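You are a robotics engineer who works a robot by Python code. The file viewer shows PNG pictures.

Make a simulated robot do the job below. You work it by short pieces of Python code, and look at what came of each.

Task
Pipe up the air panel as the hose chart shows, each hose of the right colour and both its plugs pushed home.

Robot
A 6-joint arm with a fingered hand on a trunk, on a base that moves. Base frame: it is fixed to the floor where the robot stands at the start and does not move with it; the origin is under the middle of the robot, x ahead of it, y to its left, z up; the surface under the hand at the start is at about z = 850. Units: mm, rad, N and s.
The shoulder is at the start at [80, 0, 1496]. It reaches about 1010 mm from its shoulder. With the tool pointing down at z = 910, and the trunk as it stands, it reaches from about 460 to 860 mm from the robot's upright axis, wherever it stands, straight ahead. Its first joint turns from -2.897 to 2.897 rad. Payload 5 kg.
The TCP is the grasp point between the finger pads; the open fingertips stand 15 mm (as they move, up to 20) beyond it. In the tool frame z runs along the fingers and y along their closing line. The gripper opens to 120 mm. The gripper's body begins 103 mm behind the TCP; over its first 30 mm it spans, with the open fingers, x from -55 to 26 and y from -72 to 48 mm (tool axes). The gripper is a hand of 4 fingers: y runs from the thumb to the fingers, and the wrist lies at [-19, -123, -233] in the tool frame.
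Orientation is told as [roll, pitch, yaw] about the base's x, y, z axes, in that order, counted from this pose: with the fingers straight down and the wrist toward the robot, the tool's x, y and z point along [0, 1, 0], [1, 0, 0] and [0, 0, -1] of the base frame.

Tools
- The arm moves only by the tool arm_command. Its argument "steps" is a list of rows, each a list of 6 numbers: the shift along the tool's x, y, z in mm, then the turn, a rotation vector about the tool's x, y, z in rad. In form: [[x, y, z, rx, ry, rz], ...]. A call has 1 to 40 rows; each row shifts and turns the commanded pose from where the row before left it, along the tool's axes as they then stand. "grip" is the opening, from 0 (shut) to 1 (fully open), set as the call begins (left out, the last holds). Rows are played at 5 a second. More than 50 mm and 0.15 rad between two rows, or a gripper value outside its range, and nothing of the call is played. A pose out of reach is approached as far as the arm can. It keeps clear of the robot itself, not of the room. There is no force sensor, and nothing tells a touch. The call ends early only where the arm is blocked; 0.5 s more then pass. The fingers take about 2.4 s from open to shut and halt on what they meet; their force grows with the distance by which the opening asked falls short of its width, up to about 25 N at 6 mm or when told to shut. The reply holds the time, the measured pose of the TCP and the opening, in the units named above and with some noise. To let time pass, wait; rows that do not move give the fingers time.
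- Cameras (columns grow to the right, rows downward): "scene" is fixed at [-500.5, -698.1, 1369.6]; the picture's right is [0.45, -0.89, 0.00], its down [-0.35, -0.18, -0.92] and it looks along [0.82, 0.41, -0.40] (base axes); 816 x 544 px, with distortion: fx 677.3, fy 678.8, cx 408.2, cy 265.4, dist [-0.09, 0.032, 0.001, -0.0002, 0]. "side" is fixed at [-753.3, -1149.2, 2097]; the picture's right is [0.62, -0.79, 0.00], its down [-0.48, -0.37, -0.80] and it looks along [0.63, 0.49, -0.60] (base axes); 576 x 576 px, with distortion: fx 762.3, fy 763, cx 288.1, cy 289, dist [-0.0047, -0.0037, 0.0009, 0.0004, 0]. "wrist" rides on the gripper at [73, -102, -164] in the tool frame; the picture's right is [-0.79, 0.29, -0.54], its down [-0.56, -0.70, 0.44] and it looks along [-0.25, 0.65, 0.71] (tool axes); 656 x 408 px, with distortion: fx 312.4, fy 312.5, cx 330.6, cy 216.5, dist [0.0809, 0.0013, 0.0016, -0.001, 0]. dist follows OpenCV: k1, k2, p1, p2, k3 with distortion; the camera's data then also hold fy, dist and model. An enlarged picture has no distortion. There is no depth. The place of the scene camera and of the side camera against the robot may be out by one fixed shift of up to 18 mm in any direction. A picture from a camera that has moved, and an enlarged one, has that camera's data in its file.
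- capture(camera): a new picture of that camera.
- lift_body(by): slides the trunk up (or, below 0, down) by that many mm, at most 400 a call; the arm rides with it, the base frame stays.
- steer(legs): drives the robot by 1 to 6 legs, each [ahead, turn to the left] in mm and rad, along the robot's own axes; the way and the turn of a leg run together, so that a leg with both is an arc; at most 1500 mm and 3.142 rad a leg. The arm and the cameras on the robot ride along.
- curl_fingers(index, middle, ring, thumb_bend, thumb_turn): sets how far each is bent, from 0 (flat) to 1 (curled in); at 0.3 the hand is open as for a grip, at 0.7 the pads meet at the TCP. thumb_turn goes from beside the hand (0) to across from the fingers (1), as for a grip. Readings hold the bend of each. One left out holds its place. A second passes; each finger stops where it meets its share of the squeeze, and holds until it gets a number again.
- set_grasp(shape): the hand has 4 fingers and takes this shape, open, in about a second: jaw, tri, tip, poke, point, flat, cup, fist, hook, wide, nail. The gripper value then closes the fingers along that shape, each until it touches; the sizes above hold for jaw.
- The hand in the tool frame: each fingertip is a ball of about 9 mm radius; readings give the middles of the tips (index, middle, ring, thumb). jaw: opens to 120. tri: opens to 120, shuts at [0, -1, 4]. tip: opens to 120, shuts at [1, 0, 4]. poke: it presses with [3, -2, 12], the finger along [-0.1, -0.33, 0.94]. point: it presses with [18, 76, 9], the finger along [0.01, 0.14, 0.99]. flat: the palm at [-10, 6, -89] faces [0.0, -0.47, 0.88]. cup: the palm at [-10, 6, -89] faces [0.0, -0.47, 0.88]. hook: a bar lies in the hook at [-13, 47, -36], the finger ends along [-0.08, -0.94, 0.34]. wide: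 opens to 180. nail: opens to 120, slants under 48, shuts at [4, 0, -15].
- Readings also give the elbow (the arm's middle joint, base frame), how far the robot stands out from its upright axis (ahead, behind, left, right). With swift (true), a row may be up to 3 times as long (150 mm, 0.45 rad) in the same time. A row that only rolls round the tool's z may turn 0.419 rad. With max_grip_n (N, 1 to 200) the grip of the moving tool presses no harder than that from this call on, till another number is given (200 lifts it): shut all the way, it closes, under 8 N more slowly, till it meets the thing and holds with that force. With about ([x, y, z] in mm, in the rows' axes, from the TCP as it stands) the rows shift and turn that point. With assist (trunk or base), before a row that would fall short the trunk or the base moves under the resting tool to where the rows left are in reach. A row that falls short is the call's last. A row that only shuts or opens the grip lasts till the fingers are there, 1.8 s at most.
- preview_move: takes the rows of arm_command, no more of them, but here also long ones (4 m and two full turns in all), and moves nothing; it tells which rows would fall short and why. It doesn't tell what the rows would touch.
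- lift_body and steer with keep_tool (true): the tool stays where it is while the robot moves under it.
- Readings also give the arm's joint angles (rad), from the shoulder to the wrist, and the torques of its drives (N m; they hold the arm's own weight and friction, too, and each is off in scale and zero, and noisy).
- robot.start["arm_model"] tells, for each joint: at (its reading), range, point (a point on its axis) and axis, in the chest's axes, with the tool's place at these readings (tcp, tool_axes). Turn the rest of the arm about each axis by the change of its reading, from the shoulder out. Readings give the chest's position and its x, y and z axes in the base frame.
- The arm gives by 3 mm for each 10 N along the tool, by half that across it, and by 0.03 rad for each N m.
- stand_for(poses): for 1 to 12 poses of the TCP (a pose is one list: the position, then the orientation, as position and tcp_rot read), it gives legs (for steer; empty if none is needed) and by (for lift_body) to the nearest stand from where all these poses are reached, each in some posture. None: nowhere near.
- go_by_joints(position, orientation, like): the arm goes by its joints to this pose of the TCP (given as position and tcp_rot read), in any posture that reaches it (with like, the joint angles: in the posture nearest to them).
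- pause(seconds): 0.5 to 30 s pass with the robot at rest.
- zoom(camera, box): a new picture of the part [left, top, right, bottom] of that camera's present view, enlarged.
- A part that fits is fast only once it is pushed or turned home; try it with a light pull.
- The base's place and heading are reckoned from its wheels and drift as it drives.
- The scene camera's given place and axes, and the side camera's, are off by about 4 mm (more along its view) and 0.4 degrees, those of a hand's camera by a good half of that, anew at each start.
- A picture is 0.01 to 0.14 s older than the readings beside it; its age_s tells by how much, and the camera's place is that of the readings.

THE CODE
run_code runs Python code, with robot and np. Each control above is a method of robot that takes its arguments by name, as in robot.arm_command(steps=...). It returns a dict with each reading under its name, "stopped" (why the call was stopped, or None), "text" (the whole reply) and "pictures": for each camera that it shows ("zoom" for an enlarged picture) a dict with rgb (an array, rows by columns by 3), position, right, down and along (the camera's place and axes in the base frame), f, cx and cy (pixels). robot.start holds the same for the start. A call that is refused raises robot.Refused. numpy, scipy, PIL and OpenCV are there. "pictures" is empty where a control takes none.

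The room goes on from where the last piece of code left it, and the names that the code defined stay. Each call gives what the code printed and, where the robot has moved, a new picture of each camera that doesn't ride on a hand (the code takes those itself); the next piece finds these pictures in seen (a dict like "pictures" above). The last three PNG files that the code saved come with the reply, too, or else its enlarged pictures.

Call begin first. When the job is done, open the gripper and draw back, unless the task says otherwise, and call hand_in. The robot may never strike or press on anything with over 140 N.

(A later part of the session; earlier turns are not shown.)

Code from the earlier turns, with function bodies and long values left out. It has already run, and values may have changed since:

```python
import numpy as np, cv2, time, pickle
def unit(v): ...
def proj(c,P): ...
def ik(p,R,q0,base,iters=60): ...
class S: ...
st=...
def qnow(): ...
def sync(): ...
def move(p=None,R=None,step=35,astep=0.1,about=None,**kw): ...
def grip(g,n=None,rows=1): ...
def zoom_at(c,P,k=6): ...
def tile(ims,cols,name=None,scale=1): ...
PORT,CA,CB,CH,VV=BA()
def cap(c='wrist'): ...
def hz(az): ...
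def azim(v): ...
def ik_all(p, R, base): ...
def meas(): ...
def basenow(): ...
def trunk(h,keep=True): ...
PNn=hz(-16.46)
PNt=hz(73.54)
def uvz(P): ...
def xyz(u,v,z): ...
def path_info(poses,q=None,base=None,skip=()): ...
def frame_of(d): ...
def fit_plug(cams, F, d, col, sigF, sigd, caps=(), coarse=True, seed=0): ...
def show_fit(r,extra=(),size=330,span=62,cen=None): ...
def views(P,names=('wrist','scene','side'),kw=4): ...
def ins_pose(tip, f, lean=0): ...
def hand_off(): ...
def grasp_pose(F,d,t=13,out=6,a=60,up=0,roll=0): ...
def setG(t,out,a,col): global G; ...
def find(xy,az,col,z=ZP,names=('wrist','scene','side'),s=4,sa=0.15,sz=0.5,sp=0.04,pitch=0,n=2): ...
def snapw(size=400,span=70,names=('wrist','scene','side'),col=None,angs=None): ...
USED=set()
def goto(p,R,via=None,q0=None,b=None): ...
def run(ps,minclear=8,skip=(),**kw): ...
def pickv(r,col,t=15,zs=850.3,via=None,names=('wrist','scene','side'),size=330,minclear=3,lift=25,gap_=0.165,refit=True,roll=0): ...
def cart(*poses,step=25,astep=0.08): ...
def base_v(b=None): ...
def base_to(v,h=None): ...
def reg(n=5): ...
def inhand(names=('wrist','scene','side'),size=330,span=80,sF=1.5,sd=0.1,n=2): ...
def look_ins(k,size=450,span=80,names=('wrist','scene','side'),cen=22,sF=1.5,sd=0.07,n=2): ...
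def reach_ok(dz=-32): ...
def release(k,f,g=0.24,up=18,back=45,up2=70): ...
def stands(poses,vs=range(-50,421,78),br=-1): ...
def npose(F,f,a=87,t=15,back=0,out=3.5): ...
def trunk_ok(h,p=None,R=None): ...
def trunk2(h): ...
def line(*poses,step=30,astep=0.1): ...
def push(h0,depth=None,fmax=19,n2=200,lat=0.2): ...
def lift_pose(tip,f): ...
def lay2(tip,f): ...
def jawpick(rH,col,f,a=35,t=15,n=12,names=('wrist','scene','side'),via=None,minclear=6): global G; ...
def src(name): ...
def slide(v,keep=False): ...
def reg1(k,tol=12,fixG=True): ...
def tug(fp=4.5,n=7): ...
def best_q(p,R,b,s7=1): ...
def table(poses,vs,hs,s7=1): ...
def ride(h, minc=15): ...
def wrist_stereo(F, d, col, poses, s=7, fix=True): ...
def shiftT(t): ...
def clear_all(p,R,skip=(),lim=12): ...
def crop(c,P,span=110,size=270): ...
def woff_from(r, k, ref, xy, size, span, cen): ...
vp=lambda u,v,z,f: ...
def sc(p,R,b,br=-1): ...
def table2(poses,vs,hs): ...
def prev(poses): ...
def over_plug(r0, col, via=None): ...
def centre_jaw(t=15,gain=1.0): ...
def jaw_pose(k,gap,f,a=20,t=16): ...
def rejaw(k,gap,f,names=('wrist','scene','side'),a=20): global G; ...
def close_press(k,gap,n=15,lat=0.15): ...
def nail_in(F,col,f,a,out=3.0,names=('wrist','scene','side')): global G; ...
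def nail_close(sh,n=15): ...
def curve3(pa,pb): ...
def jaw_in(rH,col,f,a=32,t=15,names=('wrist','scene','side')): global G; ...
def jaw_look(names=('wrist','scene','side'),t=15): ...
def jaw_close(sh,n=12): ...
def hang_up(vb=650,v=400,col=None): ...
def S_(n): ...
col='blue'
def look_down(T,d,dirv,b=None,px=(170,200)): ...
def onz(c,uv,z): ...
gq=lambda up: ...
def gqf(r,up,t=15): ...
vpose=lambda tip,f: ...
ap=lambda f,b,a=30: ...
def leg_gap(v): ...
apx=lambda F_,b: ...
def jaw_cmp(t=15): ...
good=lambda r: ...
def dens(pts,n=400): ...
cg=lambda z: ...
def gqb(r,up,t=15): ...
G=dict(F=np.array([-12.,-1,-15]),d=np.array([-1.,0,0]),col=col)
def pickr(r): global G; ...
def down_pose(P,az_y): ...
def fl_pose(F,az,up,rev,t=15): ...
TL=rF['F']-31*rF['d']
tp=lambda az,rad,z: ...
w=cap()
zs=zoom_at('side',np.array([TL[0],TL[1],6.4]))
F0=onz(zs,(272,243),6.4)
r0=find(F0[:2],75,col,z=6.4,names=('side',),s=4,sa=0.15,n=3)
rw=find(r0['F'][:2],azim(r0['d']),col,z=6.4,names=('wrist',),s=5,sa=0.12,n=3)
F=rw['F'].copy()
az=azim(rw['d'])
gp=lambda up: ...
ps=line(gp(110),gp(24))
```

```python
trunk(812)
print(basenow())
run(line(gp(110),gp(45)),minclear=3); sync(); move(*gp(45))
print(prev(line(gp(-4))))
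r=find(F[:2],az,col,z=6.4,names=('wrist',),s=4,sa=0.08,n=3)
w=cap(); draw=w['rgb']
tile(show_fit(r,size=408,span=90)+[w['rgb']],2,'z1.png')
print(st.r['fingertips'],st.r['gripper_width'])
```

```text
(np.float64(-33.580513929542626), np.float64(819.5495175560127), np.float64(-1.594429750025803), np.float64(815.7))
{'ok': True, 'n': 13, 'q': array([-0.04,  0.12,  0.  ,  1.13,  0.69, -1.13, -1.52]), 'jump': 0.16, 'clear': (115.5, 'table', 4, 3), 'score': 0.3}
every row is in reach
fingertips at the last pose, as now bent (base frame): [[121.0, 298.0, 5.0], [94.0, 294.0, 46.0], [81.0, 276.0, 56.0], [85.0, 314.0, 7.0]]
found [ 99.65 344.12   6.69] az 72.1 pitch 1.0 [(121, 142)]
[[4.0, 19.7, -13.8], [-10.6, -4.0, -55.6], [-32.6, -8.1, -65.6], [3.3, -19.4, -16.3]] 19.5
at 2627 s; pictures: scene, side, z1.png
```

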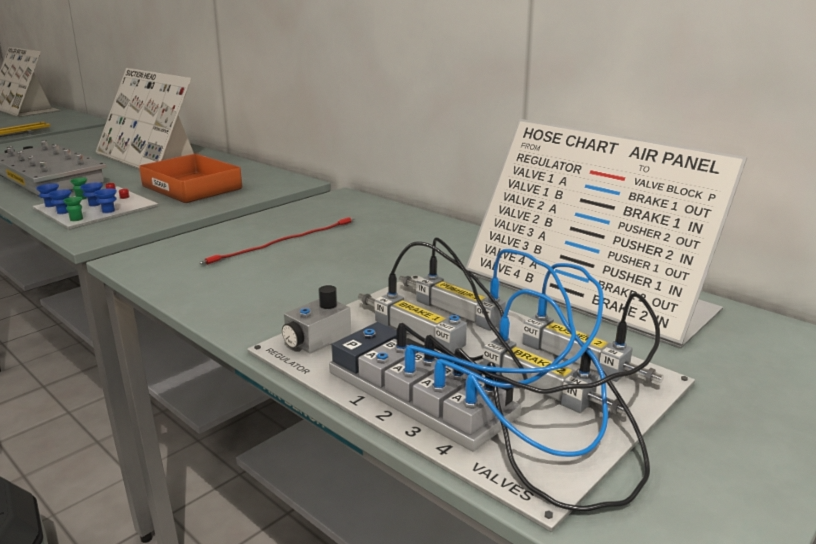

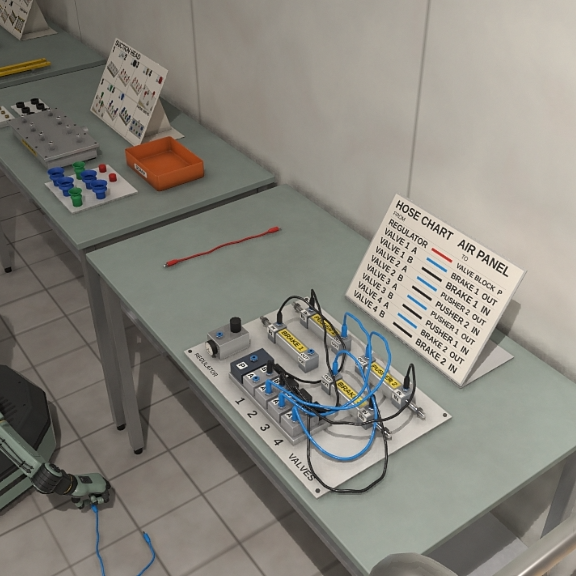

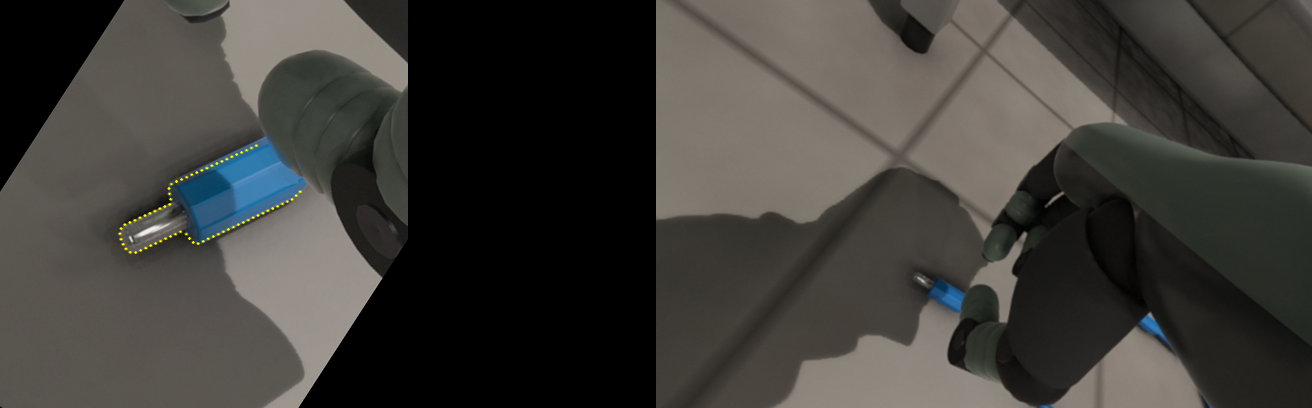

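```python
r['F'][2]=6.4
ims=pickv(r,col,zs=0,via=[],names=('wrist',))
S_('inhand'); S_('grip')
tile(ims,3,'z1.png')
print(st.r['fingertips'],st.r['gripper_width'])
```

```text
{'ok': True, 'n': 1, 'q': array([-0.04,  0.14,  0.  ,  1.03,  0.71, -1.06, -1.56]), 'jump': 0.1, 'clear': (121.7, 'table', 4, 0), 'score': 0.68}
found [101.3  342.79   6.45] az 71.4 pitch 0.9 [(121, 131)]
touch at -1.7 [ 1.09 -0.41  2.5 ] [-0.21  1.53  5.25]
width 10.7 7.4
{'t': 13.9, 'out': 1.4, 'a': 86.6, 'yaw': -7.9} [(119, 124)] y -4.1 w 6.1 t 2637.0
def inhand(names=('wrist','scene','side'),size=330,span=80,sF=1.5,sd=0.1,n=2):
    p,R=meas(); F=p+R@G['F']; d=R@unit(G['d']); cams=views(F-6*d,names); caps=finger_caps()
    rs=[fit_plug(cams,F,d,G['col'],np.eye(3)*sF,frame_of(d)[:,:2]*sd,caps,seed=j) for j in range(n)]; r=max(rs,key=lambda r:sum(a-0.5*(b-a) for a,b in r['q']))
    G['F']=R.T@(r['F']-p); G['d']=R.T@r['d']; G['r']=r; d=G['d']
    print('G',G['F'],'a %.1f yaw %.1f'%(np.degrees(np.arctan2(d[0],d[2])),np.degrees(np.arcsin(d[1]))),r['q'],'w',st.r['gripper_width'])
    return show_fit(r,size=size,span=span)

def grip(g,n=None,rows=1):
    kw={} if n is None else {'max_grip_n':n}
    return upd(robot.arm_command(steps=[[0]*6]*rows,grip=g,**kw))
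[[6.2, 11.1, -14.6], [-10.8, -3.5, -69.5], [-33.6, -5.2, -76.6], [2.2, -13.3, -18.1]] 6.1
at 2637 s; pictures: scene, side, z1.png
```

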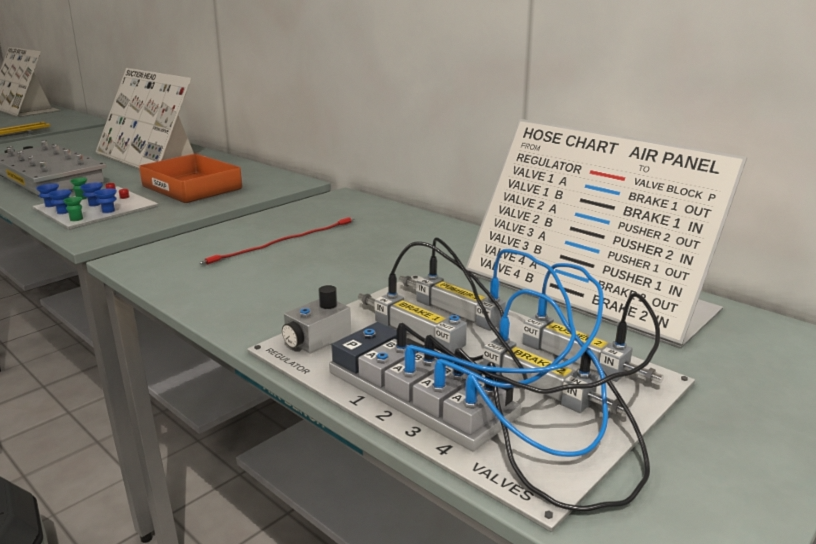

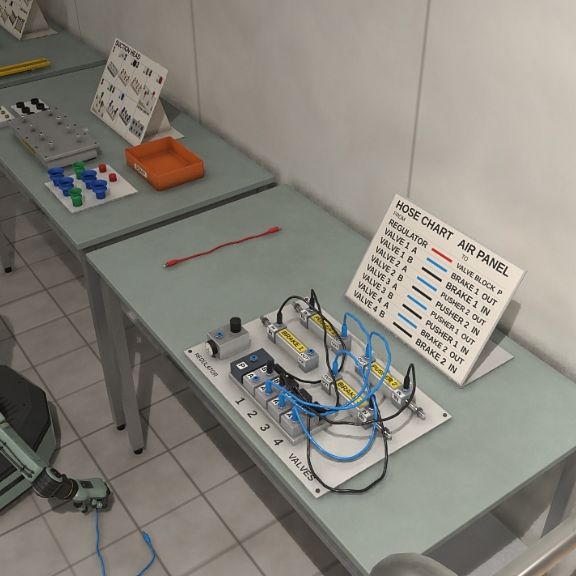

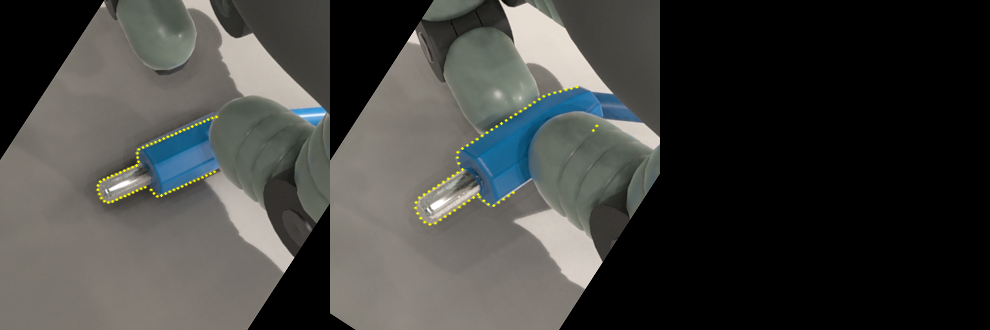

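```python
grip(0,n=12,rows=1)
for n in ['look_ins','woff_from','align','push','seat_view','tug','release','hand_off','snapw','reg','reg1','route','hi_pose','obst','trunk_ok']:
    try: S_(n)
    except Exception as e: print(n,e)
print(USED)
k='1A'
for f in (-30,-40,-50,-60,-70,-80,-90):
    p,R=ins_pose(PORT[k]-[0,0,14],f); print(f,clear_all(p,R,lim=15))
```

```text
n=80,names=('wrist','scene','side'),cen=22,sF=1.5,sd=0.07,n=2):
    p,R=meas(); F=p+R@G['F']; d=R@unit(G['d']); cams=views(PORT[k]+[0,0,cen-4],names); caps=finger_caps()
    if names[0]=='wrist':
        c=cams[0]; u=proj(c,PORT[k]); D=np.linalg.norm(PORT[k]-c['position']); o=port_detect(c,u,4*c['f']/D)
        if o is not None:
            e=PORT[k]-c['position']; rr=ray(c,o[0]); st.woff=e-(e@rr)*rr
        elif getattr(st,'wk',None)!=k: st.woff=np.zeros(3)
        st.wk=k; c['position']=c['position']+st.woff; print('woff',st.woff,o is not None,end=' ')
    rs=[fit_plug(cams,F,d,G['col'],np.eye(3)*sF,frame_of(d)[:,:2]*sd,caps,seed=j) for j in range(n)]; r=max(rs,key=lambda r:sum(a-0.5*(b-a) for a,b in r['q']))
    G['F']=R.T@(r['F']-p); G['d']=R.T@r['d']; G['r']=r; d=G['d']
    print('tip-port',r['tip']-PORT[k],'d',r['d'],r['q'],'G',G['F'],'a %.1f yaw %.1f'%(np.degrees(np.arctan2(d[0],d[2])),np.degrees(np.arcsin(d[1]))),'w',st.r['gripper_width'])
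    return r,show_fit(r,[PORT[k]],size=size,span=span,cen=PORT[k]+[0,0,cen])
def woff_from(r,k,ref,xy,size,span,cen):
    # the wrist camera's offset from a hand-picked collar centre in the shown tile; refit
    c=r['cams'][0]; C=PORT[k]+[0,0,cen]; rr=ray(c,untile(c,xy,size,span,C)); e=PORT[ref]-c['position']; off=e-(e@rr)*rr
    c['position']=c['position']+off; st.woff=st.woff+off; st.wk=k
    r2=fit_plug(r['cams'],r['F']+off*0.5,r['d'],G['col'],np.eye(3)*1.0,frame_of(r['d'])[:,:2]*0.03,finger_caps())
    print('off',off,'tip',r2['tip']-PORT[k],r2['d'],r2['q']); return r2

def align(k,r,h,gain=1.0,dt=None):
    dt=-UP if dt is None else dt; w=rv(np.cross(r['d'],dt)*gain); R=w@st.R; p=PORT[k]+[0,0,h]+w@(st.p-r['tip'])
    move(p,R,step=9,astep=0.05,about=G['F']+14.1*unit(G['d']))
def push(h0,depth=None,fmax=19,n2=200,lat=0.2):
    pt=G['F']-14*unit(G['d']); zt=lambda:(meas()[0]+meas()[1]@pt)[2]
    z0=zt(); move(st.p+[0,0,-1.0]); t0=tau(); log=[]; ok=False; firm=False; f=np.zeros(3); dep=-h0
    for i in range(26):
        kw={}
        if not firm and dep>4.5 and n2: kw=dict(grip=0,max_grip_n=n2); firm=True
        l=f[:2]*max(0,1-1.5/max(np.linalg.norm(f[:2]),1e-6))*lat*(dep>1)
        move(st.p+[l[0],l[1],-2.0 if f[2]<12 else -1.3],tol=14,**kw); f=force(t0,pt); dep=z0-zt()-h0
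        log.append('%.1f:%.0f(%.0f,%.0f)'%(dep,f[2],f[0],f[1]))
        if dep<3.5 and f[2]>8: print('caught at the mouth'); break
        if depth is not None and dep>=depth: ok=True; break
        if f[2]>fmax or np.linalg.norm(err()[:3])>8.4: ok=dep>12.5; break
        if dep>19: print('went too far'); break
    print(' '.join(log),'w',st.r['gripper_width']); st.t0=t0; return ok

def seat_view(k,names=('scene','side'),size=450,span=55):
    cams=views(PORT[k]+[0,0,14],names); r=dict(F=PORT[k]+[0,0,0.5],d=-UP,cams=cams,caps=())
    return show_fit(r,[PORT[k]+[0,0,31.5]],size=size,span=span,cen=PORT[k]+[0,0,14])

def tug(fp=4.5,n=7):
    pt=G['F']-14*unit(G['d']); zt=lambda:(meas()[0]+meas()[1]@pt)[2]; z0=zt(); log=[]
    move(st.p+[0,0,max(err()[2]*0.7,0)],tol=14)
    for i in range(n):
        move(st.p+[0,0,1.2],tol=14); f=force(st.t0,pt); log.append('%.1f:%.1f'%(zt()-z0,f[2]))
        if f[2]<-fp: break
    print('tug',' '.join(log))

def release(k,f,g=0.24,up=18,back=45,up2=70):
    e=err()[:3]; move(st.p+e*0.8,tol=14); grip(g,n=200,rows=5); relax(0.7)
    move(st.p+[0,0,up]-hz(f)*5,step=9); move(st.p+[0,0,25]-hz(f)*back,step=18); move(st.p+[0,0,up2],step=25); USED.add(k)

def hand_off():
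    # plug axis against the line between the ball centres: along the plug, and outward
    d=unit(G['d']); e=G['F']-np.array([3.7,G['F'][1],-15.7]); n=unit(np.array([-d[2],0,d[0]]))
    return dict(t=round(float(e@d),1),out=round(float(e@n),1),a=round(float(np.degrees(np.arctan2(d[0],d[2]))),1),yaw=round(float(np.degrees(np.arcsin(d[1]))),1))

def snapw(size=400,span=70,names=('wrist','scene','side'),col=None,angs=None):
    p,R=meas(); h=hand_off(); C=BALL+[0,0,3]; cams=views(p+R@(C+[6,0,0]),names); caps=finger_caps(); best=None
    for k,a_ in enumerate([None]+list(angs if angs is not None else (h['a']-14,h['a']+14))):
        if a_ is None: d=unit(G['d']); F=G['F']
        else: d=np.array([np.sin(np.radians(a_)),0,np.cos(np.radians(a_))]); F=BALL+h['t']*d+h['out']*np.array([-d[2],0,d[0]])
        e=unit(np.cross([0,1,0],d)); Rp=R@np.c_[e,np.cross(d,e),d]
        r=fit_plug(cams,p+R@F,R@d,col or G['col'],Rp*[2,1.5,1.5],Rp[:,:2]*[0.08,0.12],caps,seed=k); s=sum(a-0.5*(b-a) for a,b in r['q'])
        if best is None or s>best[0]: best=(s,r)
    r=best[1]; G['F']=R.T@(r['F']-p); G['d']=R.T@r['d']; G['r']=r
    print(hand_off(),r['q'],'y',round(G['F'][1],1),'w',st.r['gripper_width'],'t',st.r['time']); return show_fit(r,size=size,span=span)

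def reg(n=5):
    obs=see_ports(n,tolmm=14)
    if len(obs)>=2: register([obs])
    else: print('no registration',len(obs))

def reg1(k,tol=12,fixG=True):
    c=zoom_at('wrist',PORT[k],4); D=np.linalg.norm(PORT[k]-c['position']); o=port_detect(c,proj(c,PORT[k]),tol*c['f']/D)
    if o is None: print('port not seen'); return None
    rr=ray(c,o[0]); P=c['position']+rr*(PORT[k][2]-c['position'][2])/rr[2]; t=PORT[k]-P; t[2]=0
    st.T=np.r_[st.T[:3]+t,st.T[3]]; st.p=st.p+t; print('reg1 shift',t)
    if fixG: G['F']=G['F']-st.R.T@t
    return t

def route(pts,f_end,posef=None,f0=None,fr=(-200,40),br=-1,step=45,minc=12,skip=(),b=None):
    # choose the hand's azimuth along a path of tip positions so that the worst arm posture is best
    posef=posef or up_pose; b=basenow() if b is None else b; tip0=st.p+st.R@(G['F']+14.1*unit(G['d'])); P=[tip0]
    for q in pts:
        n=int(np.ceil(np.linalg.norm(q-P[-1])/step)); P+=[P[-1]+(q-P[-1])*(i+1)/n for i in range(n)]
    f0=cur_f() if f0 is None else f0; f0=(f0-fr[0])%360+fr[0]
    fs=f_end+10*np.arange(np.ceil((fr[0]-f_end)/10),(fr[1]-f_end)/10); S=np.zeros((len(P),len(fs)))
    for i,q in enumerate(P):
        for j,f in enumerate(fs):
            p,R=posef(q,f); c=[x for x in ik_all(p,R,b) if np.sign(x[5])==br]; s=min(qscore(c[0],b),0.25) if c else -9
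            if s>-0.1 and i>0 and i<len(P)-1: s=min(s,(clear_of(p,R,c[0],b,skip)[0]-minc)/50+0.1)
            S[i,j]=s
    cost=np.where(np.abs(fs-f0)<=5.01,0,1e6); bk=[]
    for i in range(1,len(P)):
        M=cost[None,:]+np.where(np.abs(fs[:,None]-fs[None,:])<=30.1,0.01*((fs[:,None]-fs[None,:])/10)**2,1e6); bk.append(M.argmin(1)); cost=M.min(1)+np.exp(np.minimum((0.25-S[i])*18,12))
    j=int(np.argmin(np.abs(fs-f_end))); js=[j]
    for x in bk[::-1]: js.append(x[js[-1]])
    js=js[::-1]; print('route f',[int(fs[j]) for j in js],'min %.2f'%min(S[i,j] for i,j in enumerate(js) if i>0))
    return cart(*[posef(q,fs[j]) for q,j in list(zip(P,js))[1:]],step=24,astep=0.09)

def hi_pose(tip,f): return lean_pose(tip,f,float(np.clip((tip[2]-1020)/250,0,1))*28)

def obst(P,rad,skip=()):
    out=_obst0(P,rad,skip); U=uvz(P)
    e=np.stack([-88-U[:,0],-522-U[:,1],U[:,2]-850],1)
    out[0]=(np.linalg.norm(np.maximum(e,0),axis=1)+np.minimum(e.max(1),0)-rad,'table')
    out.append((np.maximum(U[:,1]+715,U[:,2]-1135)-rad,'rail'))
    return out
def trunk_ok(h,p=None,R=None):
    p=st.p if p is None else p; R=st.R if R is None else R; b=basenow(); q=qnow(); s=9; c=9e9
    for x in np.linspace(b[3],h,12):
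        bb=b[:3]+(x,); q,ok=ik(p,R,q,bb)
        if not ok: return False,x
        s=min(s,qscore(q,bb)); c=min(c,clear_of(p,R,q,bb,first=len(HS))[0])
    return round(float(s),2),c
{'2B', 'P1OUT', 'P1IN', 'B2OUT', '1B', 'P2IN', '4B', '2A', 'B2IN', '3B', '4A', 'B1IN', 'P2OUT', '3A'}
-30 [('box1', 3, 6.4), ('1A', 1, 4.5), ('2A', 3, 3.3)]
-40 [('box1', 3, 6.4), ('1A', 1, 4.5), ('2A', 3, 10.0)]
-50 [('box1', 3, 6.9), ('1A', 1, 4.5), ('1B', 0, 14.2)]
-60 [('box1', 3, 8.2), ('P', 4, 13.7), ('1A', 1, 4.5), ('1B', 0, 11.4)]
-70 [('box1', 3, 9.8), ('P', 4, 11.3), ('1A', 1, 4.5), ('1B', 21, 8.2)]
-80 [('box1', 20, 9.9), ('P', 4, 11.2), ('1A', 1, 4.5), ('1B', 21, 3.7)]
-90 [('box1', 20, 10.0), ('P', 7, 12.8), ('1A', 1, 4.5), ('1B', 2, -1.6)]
at 2638 s; pictures: scene, side
```

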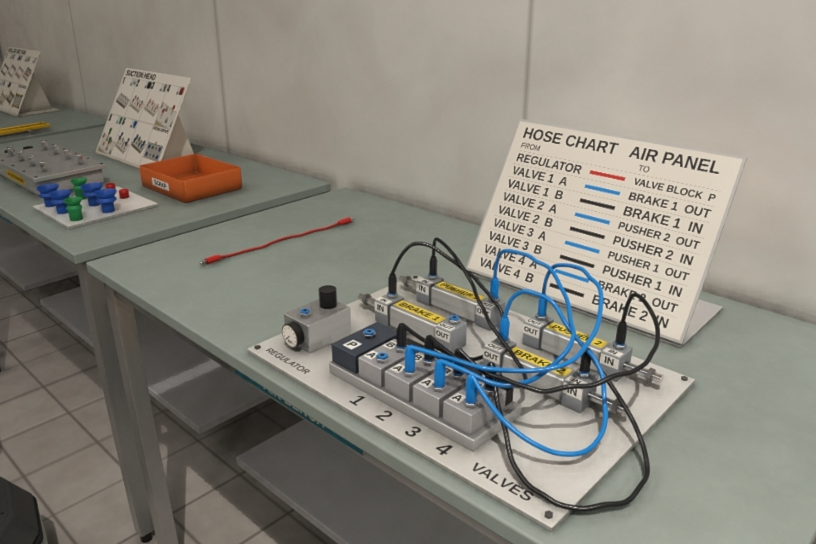

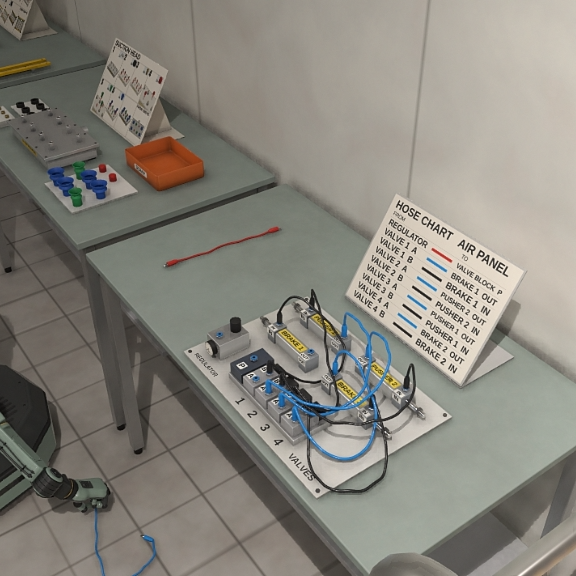

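```python
fI=-50
table2([ins_pose(PORT[k]-[0,0,14],fI),ins_pose(PORT[k]+[0,0,60],fI),ins_pose(PORT[k]+[0,0,30]-150*PNn,fI)],[500,550,600,650,700],[1100,1150,1200,1250,1300])
b=basenow(); print(b, qnow())
# after ride to 1200
dz=1200-b[3]
pR=(st.p+[0,0,dz],st.R); print(uvz(pR[0]))
for bv in (1030,):
  bb=base_to(bv,1200)[0]
  for v in (400,450,500):
    print(v,[ (z,sc(*ins_pose(xyz(-330,v,z),fI),bb)) for z in (700,800,900,950)])
print(uvz([b[0],b[1],0]), uvz([base_to(600)[0][0],base_to(600)[0][1],0]))
```

```text
1100   1150   1200   1250   1300
500     0.36   0.35   0.34   0.32   0.23
550     0.38   0.37   0.36   0.33   0.19
600     0.40   0.39   0.38   0.27   0.12
650     0.41   0.40   0.31   0.18   0.03
700     0.42   0.32   0.19   0.05  -0.12
(np.float64(-33.849523467563095), np.float64(819.3094470071027), np.float64(-1.594429750025803), np.float64(816.1)) [-0.05  0.14  0.    1.02  0.71 -1.04 -1.55]
[-271.11  593.88  400.8 ]
400 [(700, -0.13), (800, 0.11), (900, 0.26), (950, 0.28)]
450 [(700, -0.12), (800, 0.18), (900, 0.26), (950, 0.27)]
500 [(700, -0.07), (800, 0.22), (900, 0.25), (950, 0.27)]
[-536.54 1031.32    0.  ] [-420.11  600.      0.  ]
at 2638 s; pictures: none, as the robot has not moved
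```

```python
ride(1430)
ims=snapw(names=('wrist',),angs=())
pT=vp(-335,490,960,fI)
ps=cart((st.p+[0,0,100],st.R),pT); print(path_info(ps))
tile(ims+[cap()['rgb']],2,'z1.png')
print(st.r['fingertips'])
```

```text
ride clear (120.0, 'table', 4)
{'t': 17.4, 'out': 1.7, 'a': 89.4, 'yaw': -2.7} [(114, 127)] y -2.6 w 6.1 t 2646.3
{'ok': False, 'i': 13, 'n': 17, 'q': array([ 0.01,  0.5 ,  0.  ,  1.3 ,  0.64, -2.01, -1.8 ])}
[[5.7, 11.9, -15.0], [-10.8, -3.5, -69.5], [-33.6, -5.2, -76.6], [4.1, -14.6, -17.2]]
at 2648 s; pictures: scene, side, z1.png
```

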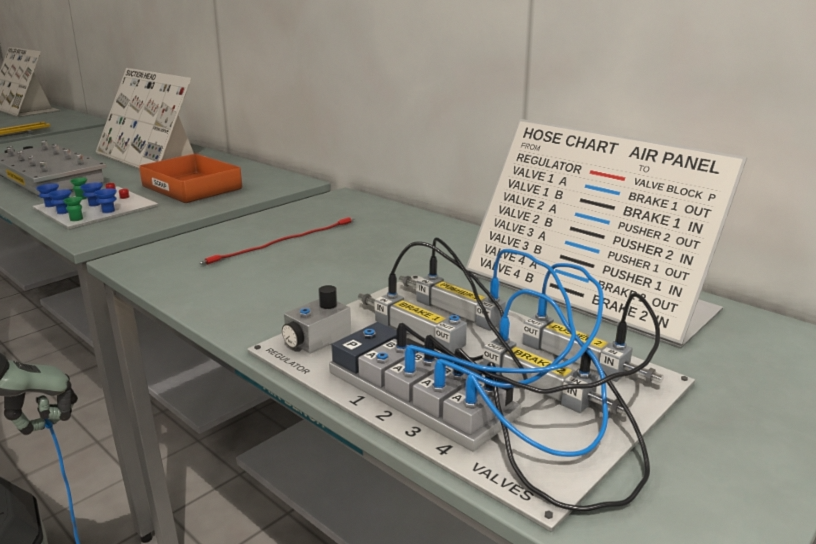

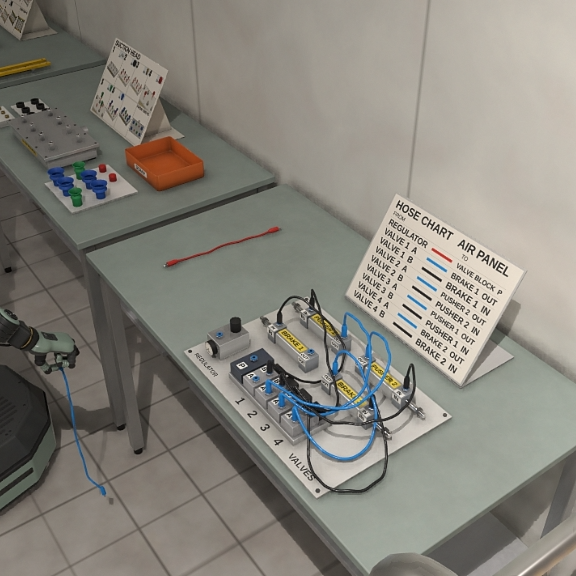

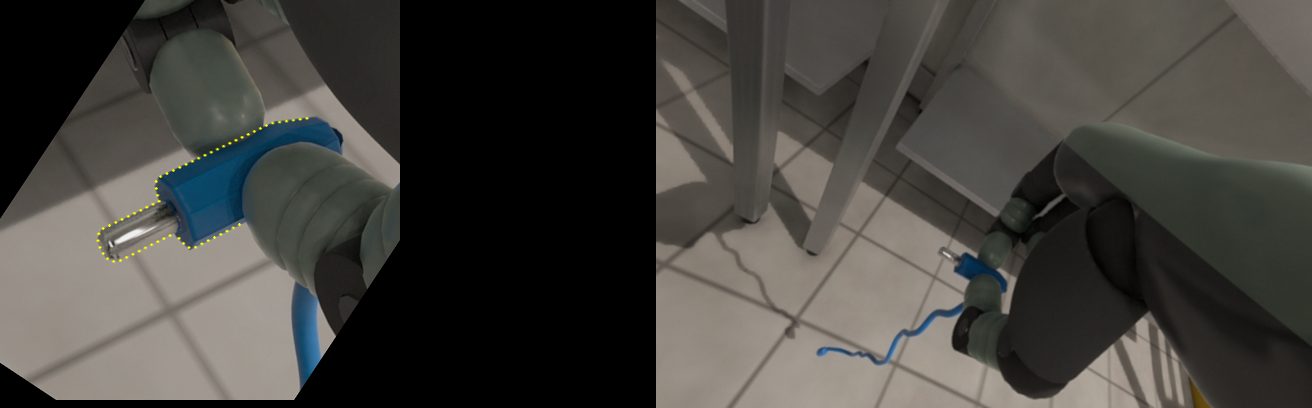

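```python
b=basenow()
for h in (1150,1200,1250):
    bb=b[:3]+(h,); q,ok=ik(st.p,st.R,qnow(),bb); print(h,trunk_ok(h))
    for tgt in (vp(-335,470,980,fI),vp(-335,450,960,-60)):
        ps=cart(tgt); i=path_info(ps,q,bb); print('  ',{k_:v for k_,v in i.items() if k_!='q'},i['q'])
```

```text
1150 (0.23, 301.7)
   {'ok': False, 'i': 3, 'n': 16} [-0.    0.31  0.    1.91  0.74 -2.01 -1.1 ]
   {'ok': False, 'i': 3, 'n': 16} [ 0.    0.31  0.    1.9   0.72 -2.01 -1.09]
1200 (0.35, 303.8)
   {'ok': False, 'i': 4, 'n': 16} [ 0.    0.32  0.    1.81  0.72 -2.01 -1.22]
   {'ok': False, 'i': 5, 'n': 16} [ 0.02  0.36  0.    1.77  0.73 -2.01 -1.22]
1250 (0.47, 304.9)
   {'ok': False, 'i': 6, 'n': 16} [ 0.01  0.38  0.    1.68  0.73 -2.01 -1.36]
   {'ok': False, 'i': 7, 'n': 16} [ 0.03  0.42  0.    1.64  0.73 -2.01 -1.35]
at 2648 s; pictures: none, as the robot has not moved
```

```python
for h in (1150,1200,1250,1430):
    bb=b[:3]+(h,); q,ok=ik(st.p,st.R,qnow(),bb); print(h,q)
    for tgt in (vp(-335,470,980,fI),vp(-300,450,900,fI)):
        print('  ',ik_all(*tgt,bb))
        try:
            ps=goto(*tgt,q0=q,b=bb); i=path_info(ps,q,bb); print('  ',{k_:v for k_,v in i.items() if k_!='q'})
            print('   ',[ (tuple(np.round(uvz(p)).astype(int)),round(float((R@G['d'])[2]),2)) for p,R in ps[::3]])
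        except Exception as e: print(e)
S_('qscore'); S_('margin')
```

```text
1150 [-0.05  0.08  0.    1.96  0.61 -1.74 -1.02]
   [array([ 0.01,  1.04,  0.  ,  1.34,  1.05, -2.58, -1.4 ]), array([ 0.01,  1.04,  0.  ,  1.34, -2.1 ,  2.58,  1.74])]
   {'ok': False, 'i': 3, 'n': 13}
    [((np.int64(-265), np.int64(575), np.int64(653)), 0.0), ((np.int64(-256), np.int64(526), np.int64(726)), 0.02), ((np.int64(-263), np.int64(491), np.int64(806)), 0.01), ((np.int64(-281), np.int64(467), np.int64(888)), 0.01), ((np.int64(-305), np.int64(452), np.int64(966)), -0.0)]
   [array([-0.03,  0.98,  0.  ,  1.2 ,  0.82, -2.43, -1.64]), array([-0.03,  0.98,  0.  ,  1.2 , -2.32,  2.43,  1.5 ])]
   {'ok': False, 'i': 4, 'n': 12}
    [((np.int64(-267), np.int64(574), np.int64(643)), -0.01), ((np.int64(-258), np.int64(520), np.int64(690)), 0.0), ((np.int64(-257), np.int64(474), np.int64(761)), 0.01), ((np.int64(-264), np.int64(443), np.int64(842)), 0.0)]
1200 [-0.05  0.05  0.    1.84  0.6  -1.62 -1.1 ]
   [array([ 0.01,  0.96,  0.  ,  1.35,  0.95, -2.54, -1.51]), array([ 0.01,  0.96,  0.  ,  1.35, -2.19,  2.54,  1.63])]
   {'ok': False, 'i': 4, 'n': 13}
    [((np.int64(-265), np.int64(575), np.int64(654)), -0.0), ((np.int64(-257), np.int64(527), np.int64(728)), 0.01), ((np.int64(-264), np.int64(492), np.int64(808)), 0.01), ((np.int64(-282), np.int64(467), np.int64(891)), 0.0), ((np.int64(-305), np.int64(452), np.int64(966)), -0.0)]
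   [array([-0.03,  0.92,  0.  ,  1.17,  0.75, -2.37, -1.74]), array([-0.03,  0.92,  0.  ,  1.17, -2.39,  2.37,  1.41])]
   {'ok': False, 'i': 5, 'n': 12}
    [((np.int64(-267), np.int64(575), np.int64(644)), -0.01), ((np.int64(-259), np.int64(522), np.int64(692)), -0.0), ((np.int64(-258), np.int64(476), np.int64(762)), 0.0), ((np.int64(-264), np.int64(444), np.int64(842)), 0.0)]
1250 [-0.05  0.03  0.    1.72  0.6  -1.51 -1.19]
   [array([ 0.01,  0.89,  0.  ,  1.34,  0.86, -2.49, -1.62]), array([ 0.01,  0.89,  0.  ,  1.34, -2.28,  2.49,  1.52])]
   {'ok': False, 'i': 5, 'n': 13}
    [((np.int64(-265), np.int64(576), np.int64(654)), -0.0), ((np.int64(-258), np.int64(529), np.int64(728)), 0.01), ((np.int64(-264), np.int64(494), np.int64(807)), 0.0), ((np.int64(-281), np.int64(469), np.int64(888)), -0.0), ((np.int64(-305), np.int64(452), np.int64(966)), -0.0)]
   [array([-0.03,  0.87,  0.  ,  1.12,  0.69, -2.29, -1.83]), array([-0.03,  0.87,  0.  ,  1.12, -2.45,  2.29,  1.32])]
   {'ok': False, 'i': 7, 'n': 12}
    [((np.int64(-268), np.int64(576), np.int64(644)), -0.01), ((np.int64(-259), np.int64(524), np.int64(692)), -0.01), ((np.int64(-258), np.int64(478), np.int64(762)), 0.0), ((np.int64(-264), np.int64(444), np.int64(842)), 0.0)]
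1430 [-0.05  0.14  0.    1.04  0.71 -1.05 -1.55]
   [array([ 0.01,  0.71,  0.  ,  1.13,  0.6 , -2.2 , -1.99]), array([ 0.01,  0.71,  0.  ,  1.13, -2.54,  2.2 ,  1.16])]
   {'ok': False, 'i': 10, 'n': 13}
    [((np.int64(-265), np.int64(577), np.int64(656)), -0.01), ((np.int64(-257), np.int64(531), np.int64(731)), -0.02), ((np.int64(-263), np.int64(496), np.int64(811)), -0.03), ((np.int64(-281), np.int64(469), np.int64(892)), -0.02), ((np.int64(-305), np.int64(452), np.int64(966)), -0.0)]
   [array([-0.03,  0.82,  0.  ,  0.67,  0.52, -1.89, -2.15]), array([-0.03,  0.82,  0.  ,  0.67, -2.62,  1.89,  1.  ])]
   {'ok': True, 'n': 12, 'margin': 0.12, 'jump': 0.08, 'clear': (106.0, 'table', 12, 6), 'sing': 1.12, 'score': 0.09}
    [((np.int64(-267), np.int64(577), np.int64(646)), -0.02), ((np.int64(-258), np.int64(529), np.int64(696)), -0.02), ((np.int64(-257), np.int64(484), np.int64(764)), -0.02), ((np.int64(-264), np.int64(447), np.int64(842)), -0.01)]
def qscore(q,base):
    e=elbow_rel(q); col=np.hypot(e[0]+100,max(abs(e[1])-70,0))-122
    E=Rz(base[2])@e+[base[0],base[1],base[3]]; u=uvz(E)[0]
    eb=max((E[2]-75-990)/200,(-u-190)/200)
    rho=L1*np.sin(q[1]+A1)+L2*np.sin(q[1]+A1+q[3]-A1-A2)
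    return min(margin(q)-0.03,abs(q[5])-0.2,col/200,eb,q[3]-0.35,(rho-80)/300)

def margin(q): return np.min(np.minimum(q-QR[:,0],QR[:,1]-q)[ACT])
at 2648 s; pictures: none, as the robot has not moved
```

```python
for h in (1200,1300,1430):
    bb=b[:3]+(h,); q,ok=ik(st.p,st.R,qnow(),bb)
    for tgt in (ins_pose(xyz(-335,470,980),fI),ins_pose(xyz(-335,470,1000),-70)):
        ps=cart(tgt); i=path_info(ps,q,bb); print(h,{k_:v for k_,v in i.items() if k_!='q'},i['q'])
```

```text
1200 {'ok': True, 'n': 23, 'margin': 0.29, 'jump': 0.06, 'clear': (123.8, 'table', 4, 0), 'sing': 1.63, 'score': 0.26} [ 0.41  0.38  0.    1.91  1.72 -1.71 -2.37]
1200 {'ok': True, 'n': 21, 'margin': 0.27, 'jump': 0.06, 'clear': (123.9, 'table', 4, 0), 'sing': 1.45, 'score': 0.24} [ 0.39  0.24  0.    2.21  1.46 -1.45 -2.21]
1300 {'ok': True, 'n': 23, 'margin': 0.26, 'jump': 0.07, 'clear': (123.8, 'table', 4, 0), 'sing': 1.39, 'score': 0.23} [ 0.41  0.27  0.    1.75  1.68 -1.75 -2.64]
1300 {'ok': True, 'n': 21, 'margin': 0.45, 'jump': 0.07, 'clear': (123.9, 'table', 4, 0), 'sing': 1.37, 'score': 0.33} [ 0.39  0.09  0.    2.05  1.5  -1.42 -2.52]
1430 {'ok': False, 'i': 22, 'n': 23} [ 0.41  0.22  0.    1.43  1.61 -1.78 -3.  ]
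1430 {'ok': True, 'n': 21, 'margin': 0.1, 'jump': 0.11, 'clear': (123.9, 'table', 4, 0), 'sing': 1.07, 'score': 0.07} [ 0.39  0.01  0.    1.76  1.56 -1.4  -2.9 ]
at 2648 s; pictures: none, as the robot has not moved
```

```python
trunk2(1220)
run(cart(ins_pose(xyz(-335,470,1000),fI)))
ims=snapw(angs=())
tile(ims+[cv2.resize(cap()['rgb'],None,fx=0.9,fy=0.9)],2,'z1.png')
print(st.r['fingertips'])
```

```text
trunk 1220 (0.4, 304.3)
{'ok': True, 'n': 23, 'q': array([ 0.41,  0.38,  0.  ,  1.9 ,  1.72, -1.71, -2.37]), 'jump': 0.06, 'clear': (123.8, 'table', 4, 0), 'score': 0.26}
{'t': 17.2, 'out': 8.4, 'a': 91.0, 'yaw': -2.6} [(94, 104), (0, 165), (64, 122)] y 0.3 w 5.6 t 2661.0
[[5.0, 11.4, -14.2], [-10.8, -3.5, -69.5], [-33.6, -5.2, -76.6], [3.8, -14.4, -17.4]]
at 2664 s; pictures: scene, side, z1.png
```

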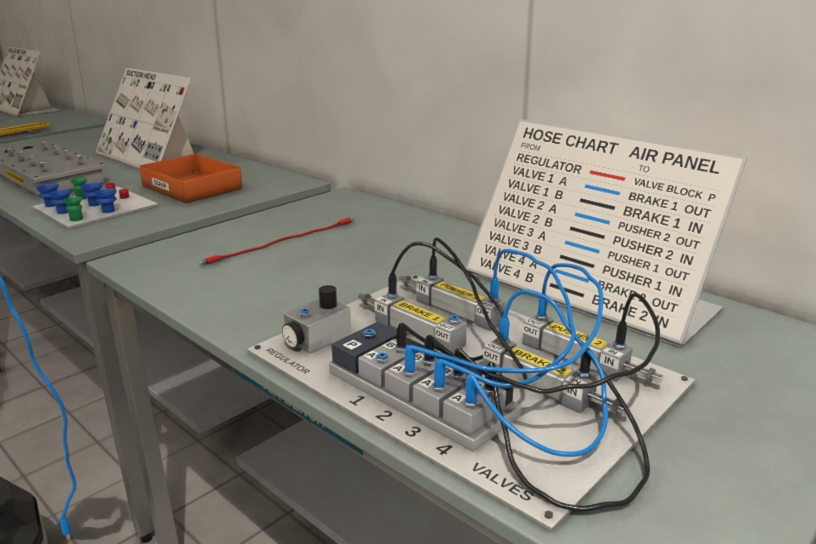

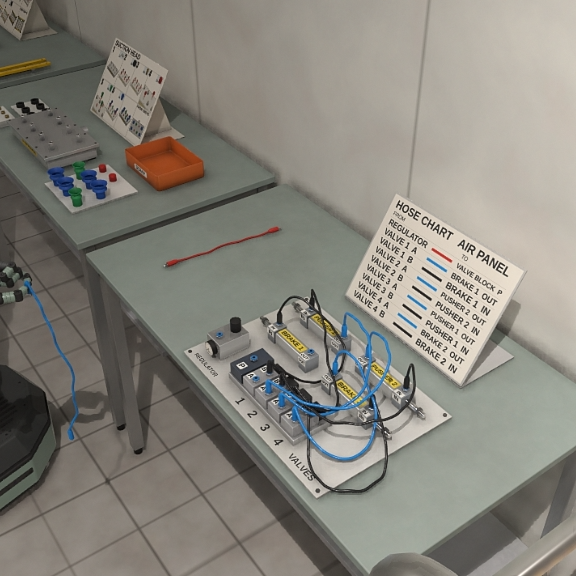

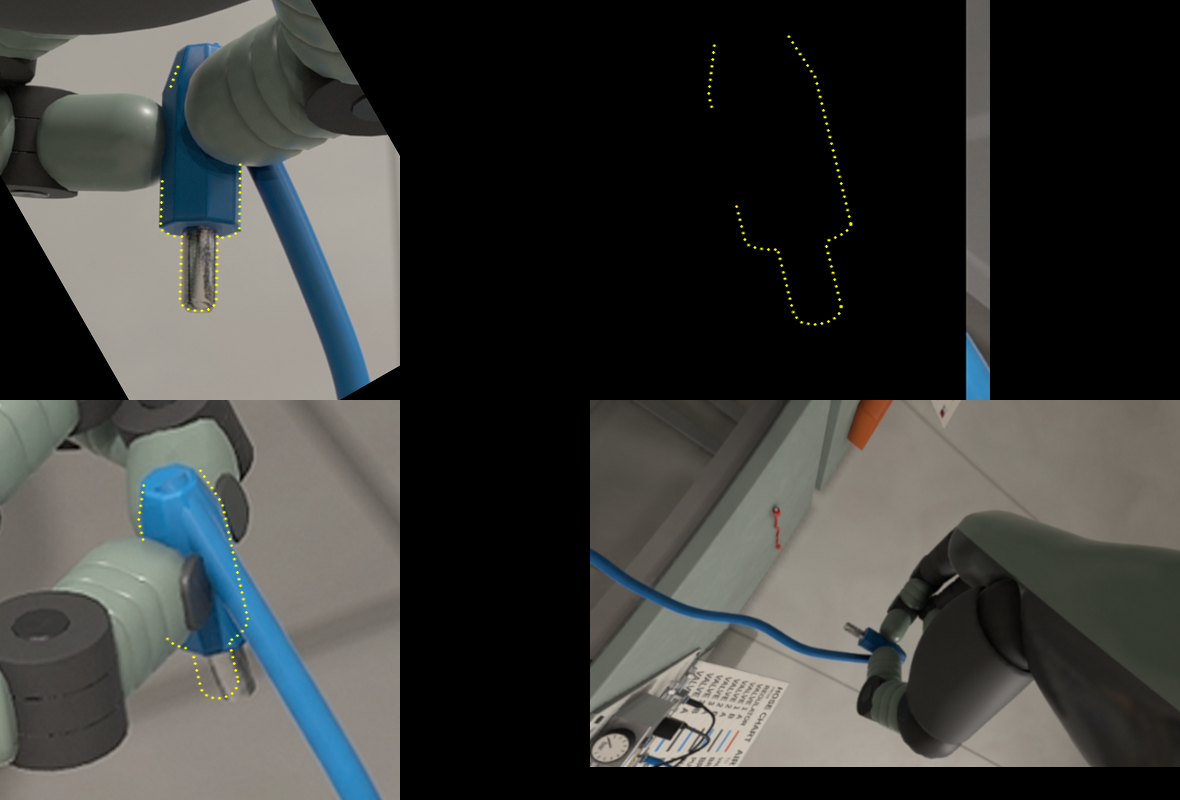

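```python
setG(16.5,1.7,90,col)
slide(600)
print(uvz(st.p))
ims=snapw(names=('wrist',),angs=())
reg(5)
ims+=inhand(size=400,span=70)
tile(ims,2,'z1.png')
print(hand_off(),st.r['fingertips'])
```

```text
[-26.1, 373.2, -1.745] None 
[-210.62   29.43 1033.3 ]
{'t': 17.7, 'out': 0.7, 'a': 89.2, 'yaw': -3.1} [(124, 129)] y -2.1 w 5.6 t 2670.8
no registration 0
G [19.61  2.61 -7.88] a 79.9 yaw 2.5 [(94, 105), (76, 113), (60, 96)] w 5.6
{'t': 17.0, 'out': 4.9, 'a': 79.9, 'yaw': 2.5} [[4.7, 11.9, -13.6], [-10.8, -3.5, -69.5], [-33.6, -5.2, -76.6], [3.8, -14.4, -17.4]]
at 2673 s; pictures: scene, side, z1.png
```

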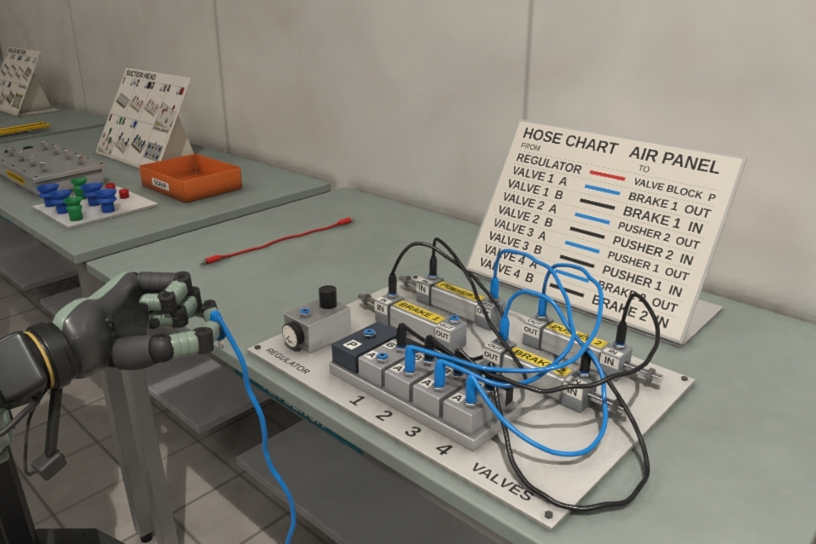

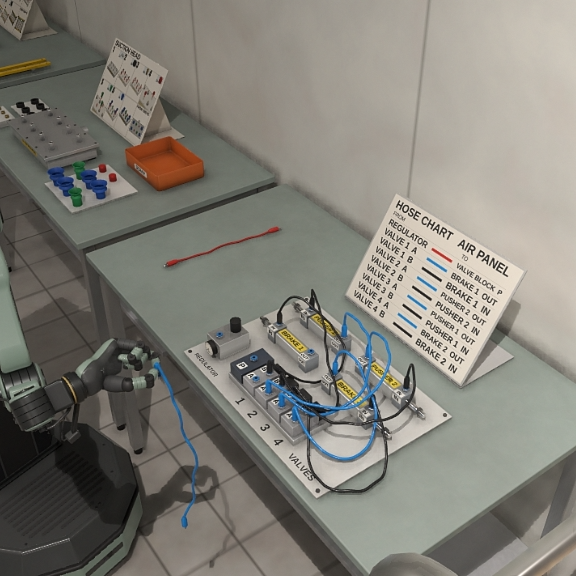

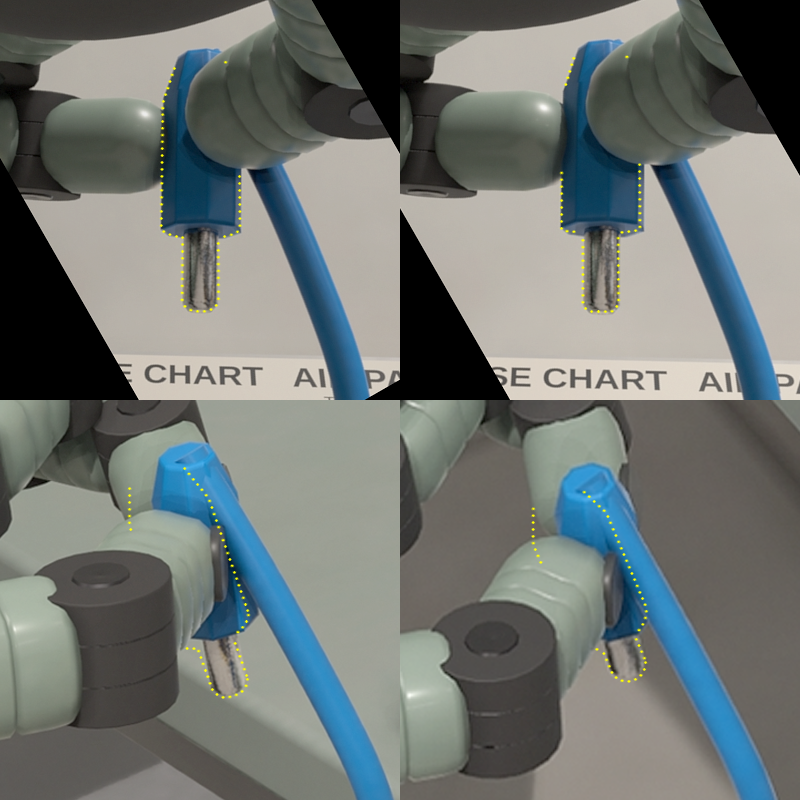

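```python
setG(17,1.4,89.5,col); G['F'][1]=-1.8; G['d']=unit(G['d']+np.array([0,-0.05,0]))
p,R=meas(); Fw=p+R@G['F']; dw=R@unit(G['d'])
cams=views(Fw-6*dw,('scene','side'))
rs=[fit_plug(cams,Fw+o,dw,col,np.eye(3)*2.5,frame_of(dw)[:,:2]*0.03,(),seed=j) for j,o in enumerate([np.zeros(3),-4*PNt,4*PNn,-4*PNt+4*PNn])]
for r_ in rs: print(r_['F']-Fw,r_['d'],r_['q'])
rb=max(rs,key=lambda r:sum(a-0.5*(b-a) for a,b in r['q']))
tile(show_fit(rb,size=400,span=70),2,'z1.png')
S_('shiftT'); S_('see_ports')
ps=cart(ins_pose(xyz(-200,-100,975),fI),ins_pose(xyz(-70,-45,965),fI),ins_pose(PORT[k]+[0,0,40],fI)); print(path_info(ps))
```

```text
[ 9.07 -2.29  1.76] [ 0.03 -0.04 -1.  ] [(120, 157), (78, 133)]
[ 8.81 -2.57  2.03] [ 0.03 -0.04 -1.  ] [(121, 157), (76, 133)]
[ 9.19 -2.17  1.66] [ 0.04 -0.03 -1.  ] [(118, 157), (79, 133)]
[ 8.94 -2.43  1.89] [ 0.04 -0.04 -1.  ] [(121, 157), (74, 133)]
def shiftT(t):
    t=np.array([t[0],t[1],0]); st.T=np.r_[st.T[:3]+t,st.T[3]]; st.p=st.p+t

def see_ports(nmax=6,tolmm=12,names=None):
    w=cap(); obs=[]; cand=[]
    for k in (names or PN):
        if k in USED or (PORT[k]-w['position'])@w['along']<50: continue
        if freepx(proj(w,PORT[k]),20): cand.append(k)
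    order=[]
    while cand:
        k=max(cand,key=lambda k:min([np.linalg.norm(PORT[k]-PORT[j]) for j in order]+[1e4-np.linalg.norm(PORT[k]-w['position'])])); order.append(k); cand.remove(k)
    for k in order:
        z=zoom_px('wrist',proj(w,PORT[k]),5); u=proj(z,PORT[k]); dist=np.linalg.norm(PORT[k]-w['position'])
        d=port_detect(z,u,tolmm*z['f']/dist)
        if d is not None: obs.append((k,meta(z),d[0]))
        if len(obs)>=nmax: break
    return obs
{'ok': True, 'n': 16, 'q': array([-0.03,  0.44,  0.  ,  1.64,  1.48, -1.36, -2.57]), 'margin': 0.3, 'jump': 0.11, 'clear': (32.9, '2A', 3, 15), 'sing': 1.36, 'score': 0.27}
at 2673 s; pictures: z1.png
```

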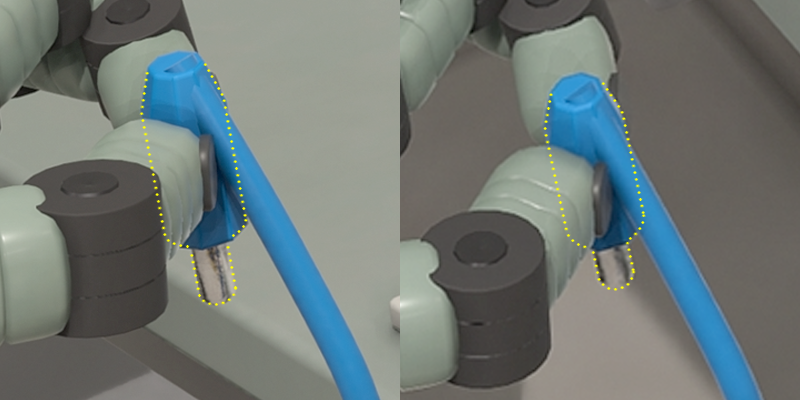

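```python
shiftT(rb['F']-Fw)
run(cart(ins_pose(xyz(-200,-100,975),fI),ins_pose(xyz(-70,-45,968),fI),ins_pose(PORT[k]+[0,0,42],fI)))
st.woff=np.zeros(3); st.wk=k
r,ims=look_ins(k,size=450,span=110,cen=35)
tile(ims,3,'z1.png'); print(hand_off(),st.r['fingertips'])
```

```text
{'ok': True, 'n': 16, 'q': array([-0.01,  0.44,  0.  ,  1.65,  1.49, -1.38, -2.57]), 'jump': 0.11, 'clear': (34.5, '2A', 3, 15), 'score': 0.26}
woff [0. 0. 0.] False tip-port [ 5.33 -6.79 42.52] d [ 0.22 -0.09 -0.97] [(121, 133), (54, 77), (52, 83)] G [21.45 -1.43 -6.52] a 77.3 yaw 3.6 w 5.4
{'t': 19.3, 'out': 5.1, 'a': 77.3, 'yaw': 3.6} [[4.7, 11.9, -13.6], [-10.8, -3.5, -69.5], [-33.6, -5.2, -76.6], [3.8, -14.4, -17.4]]
at 2678 s; pictures: scene, side, z1.png
```

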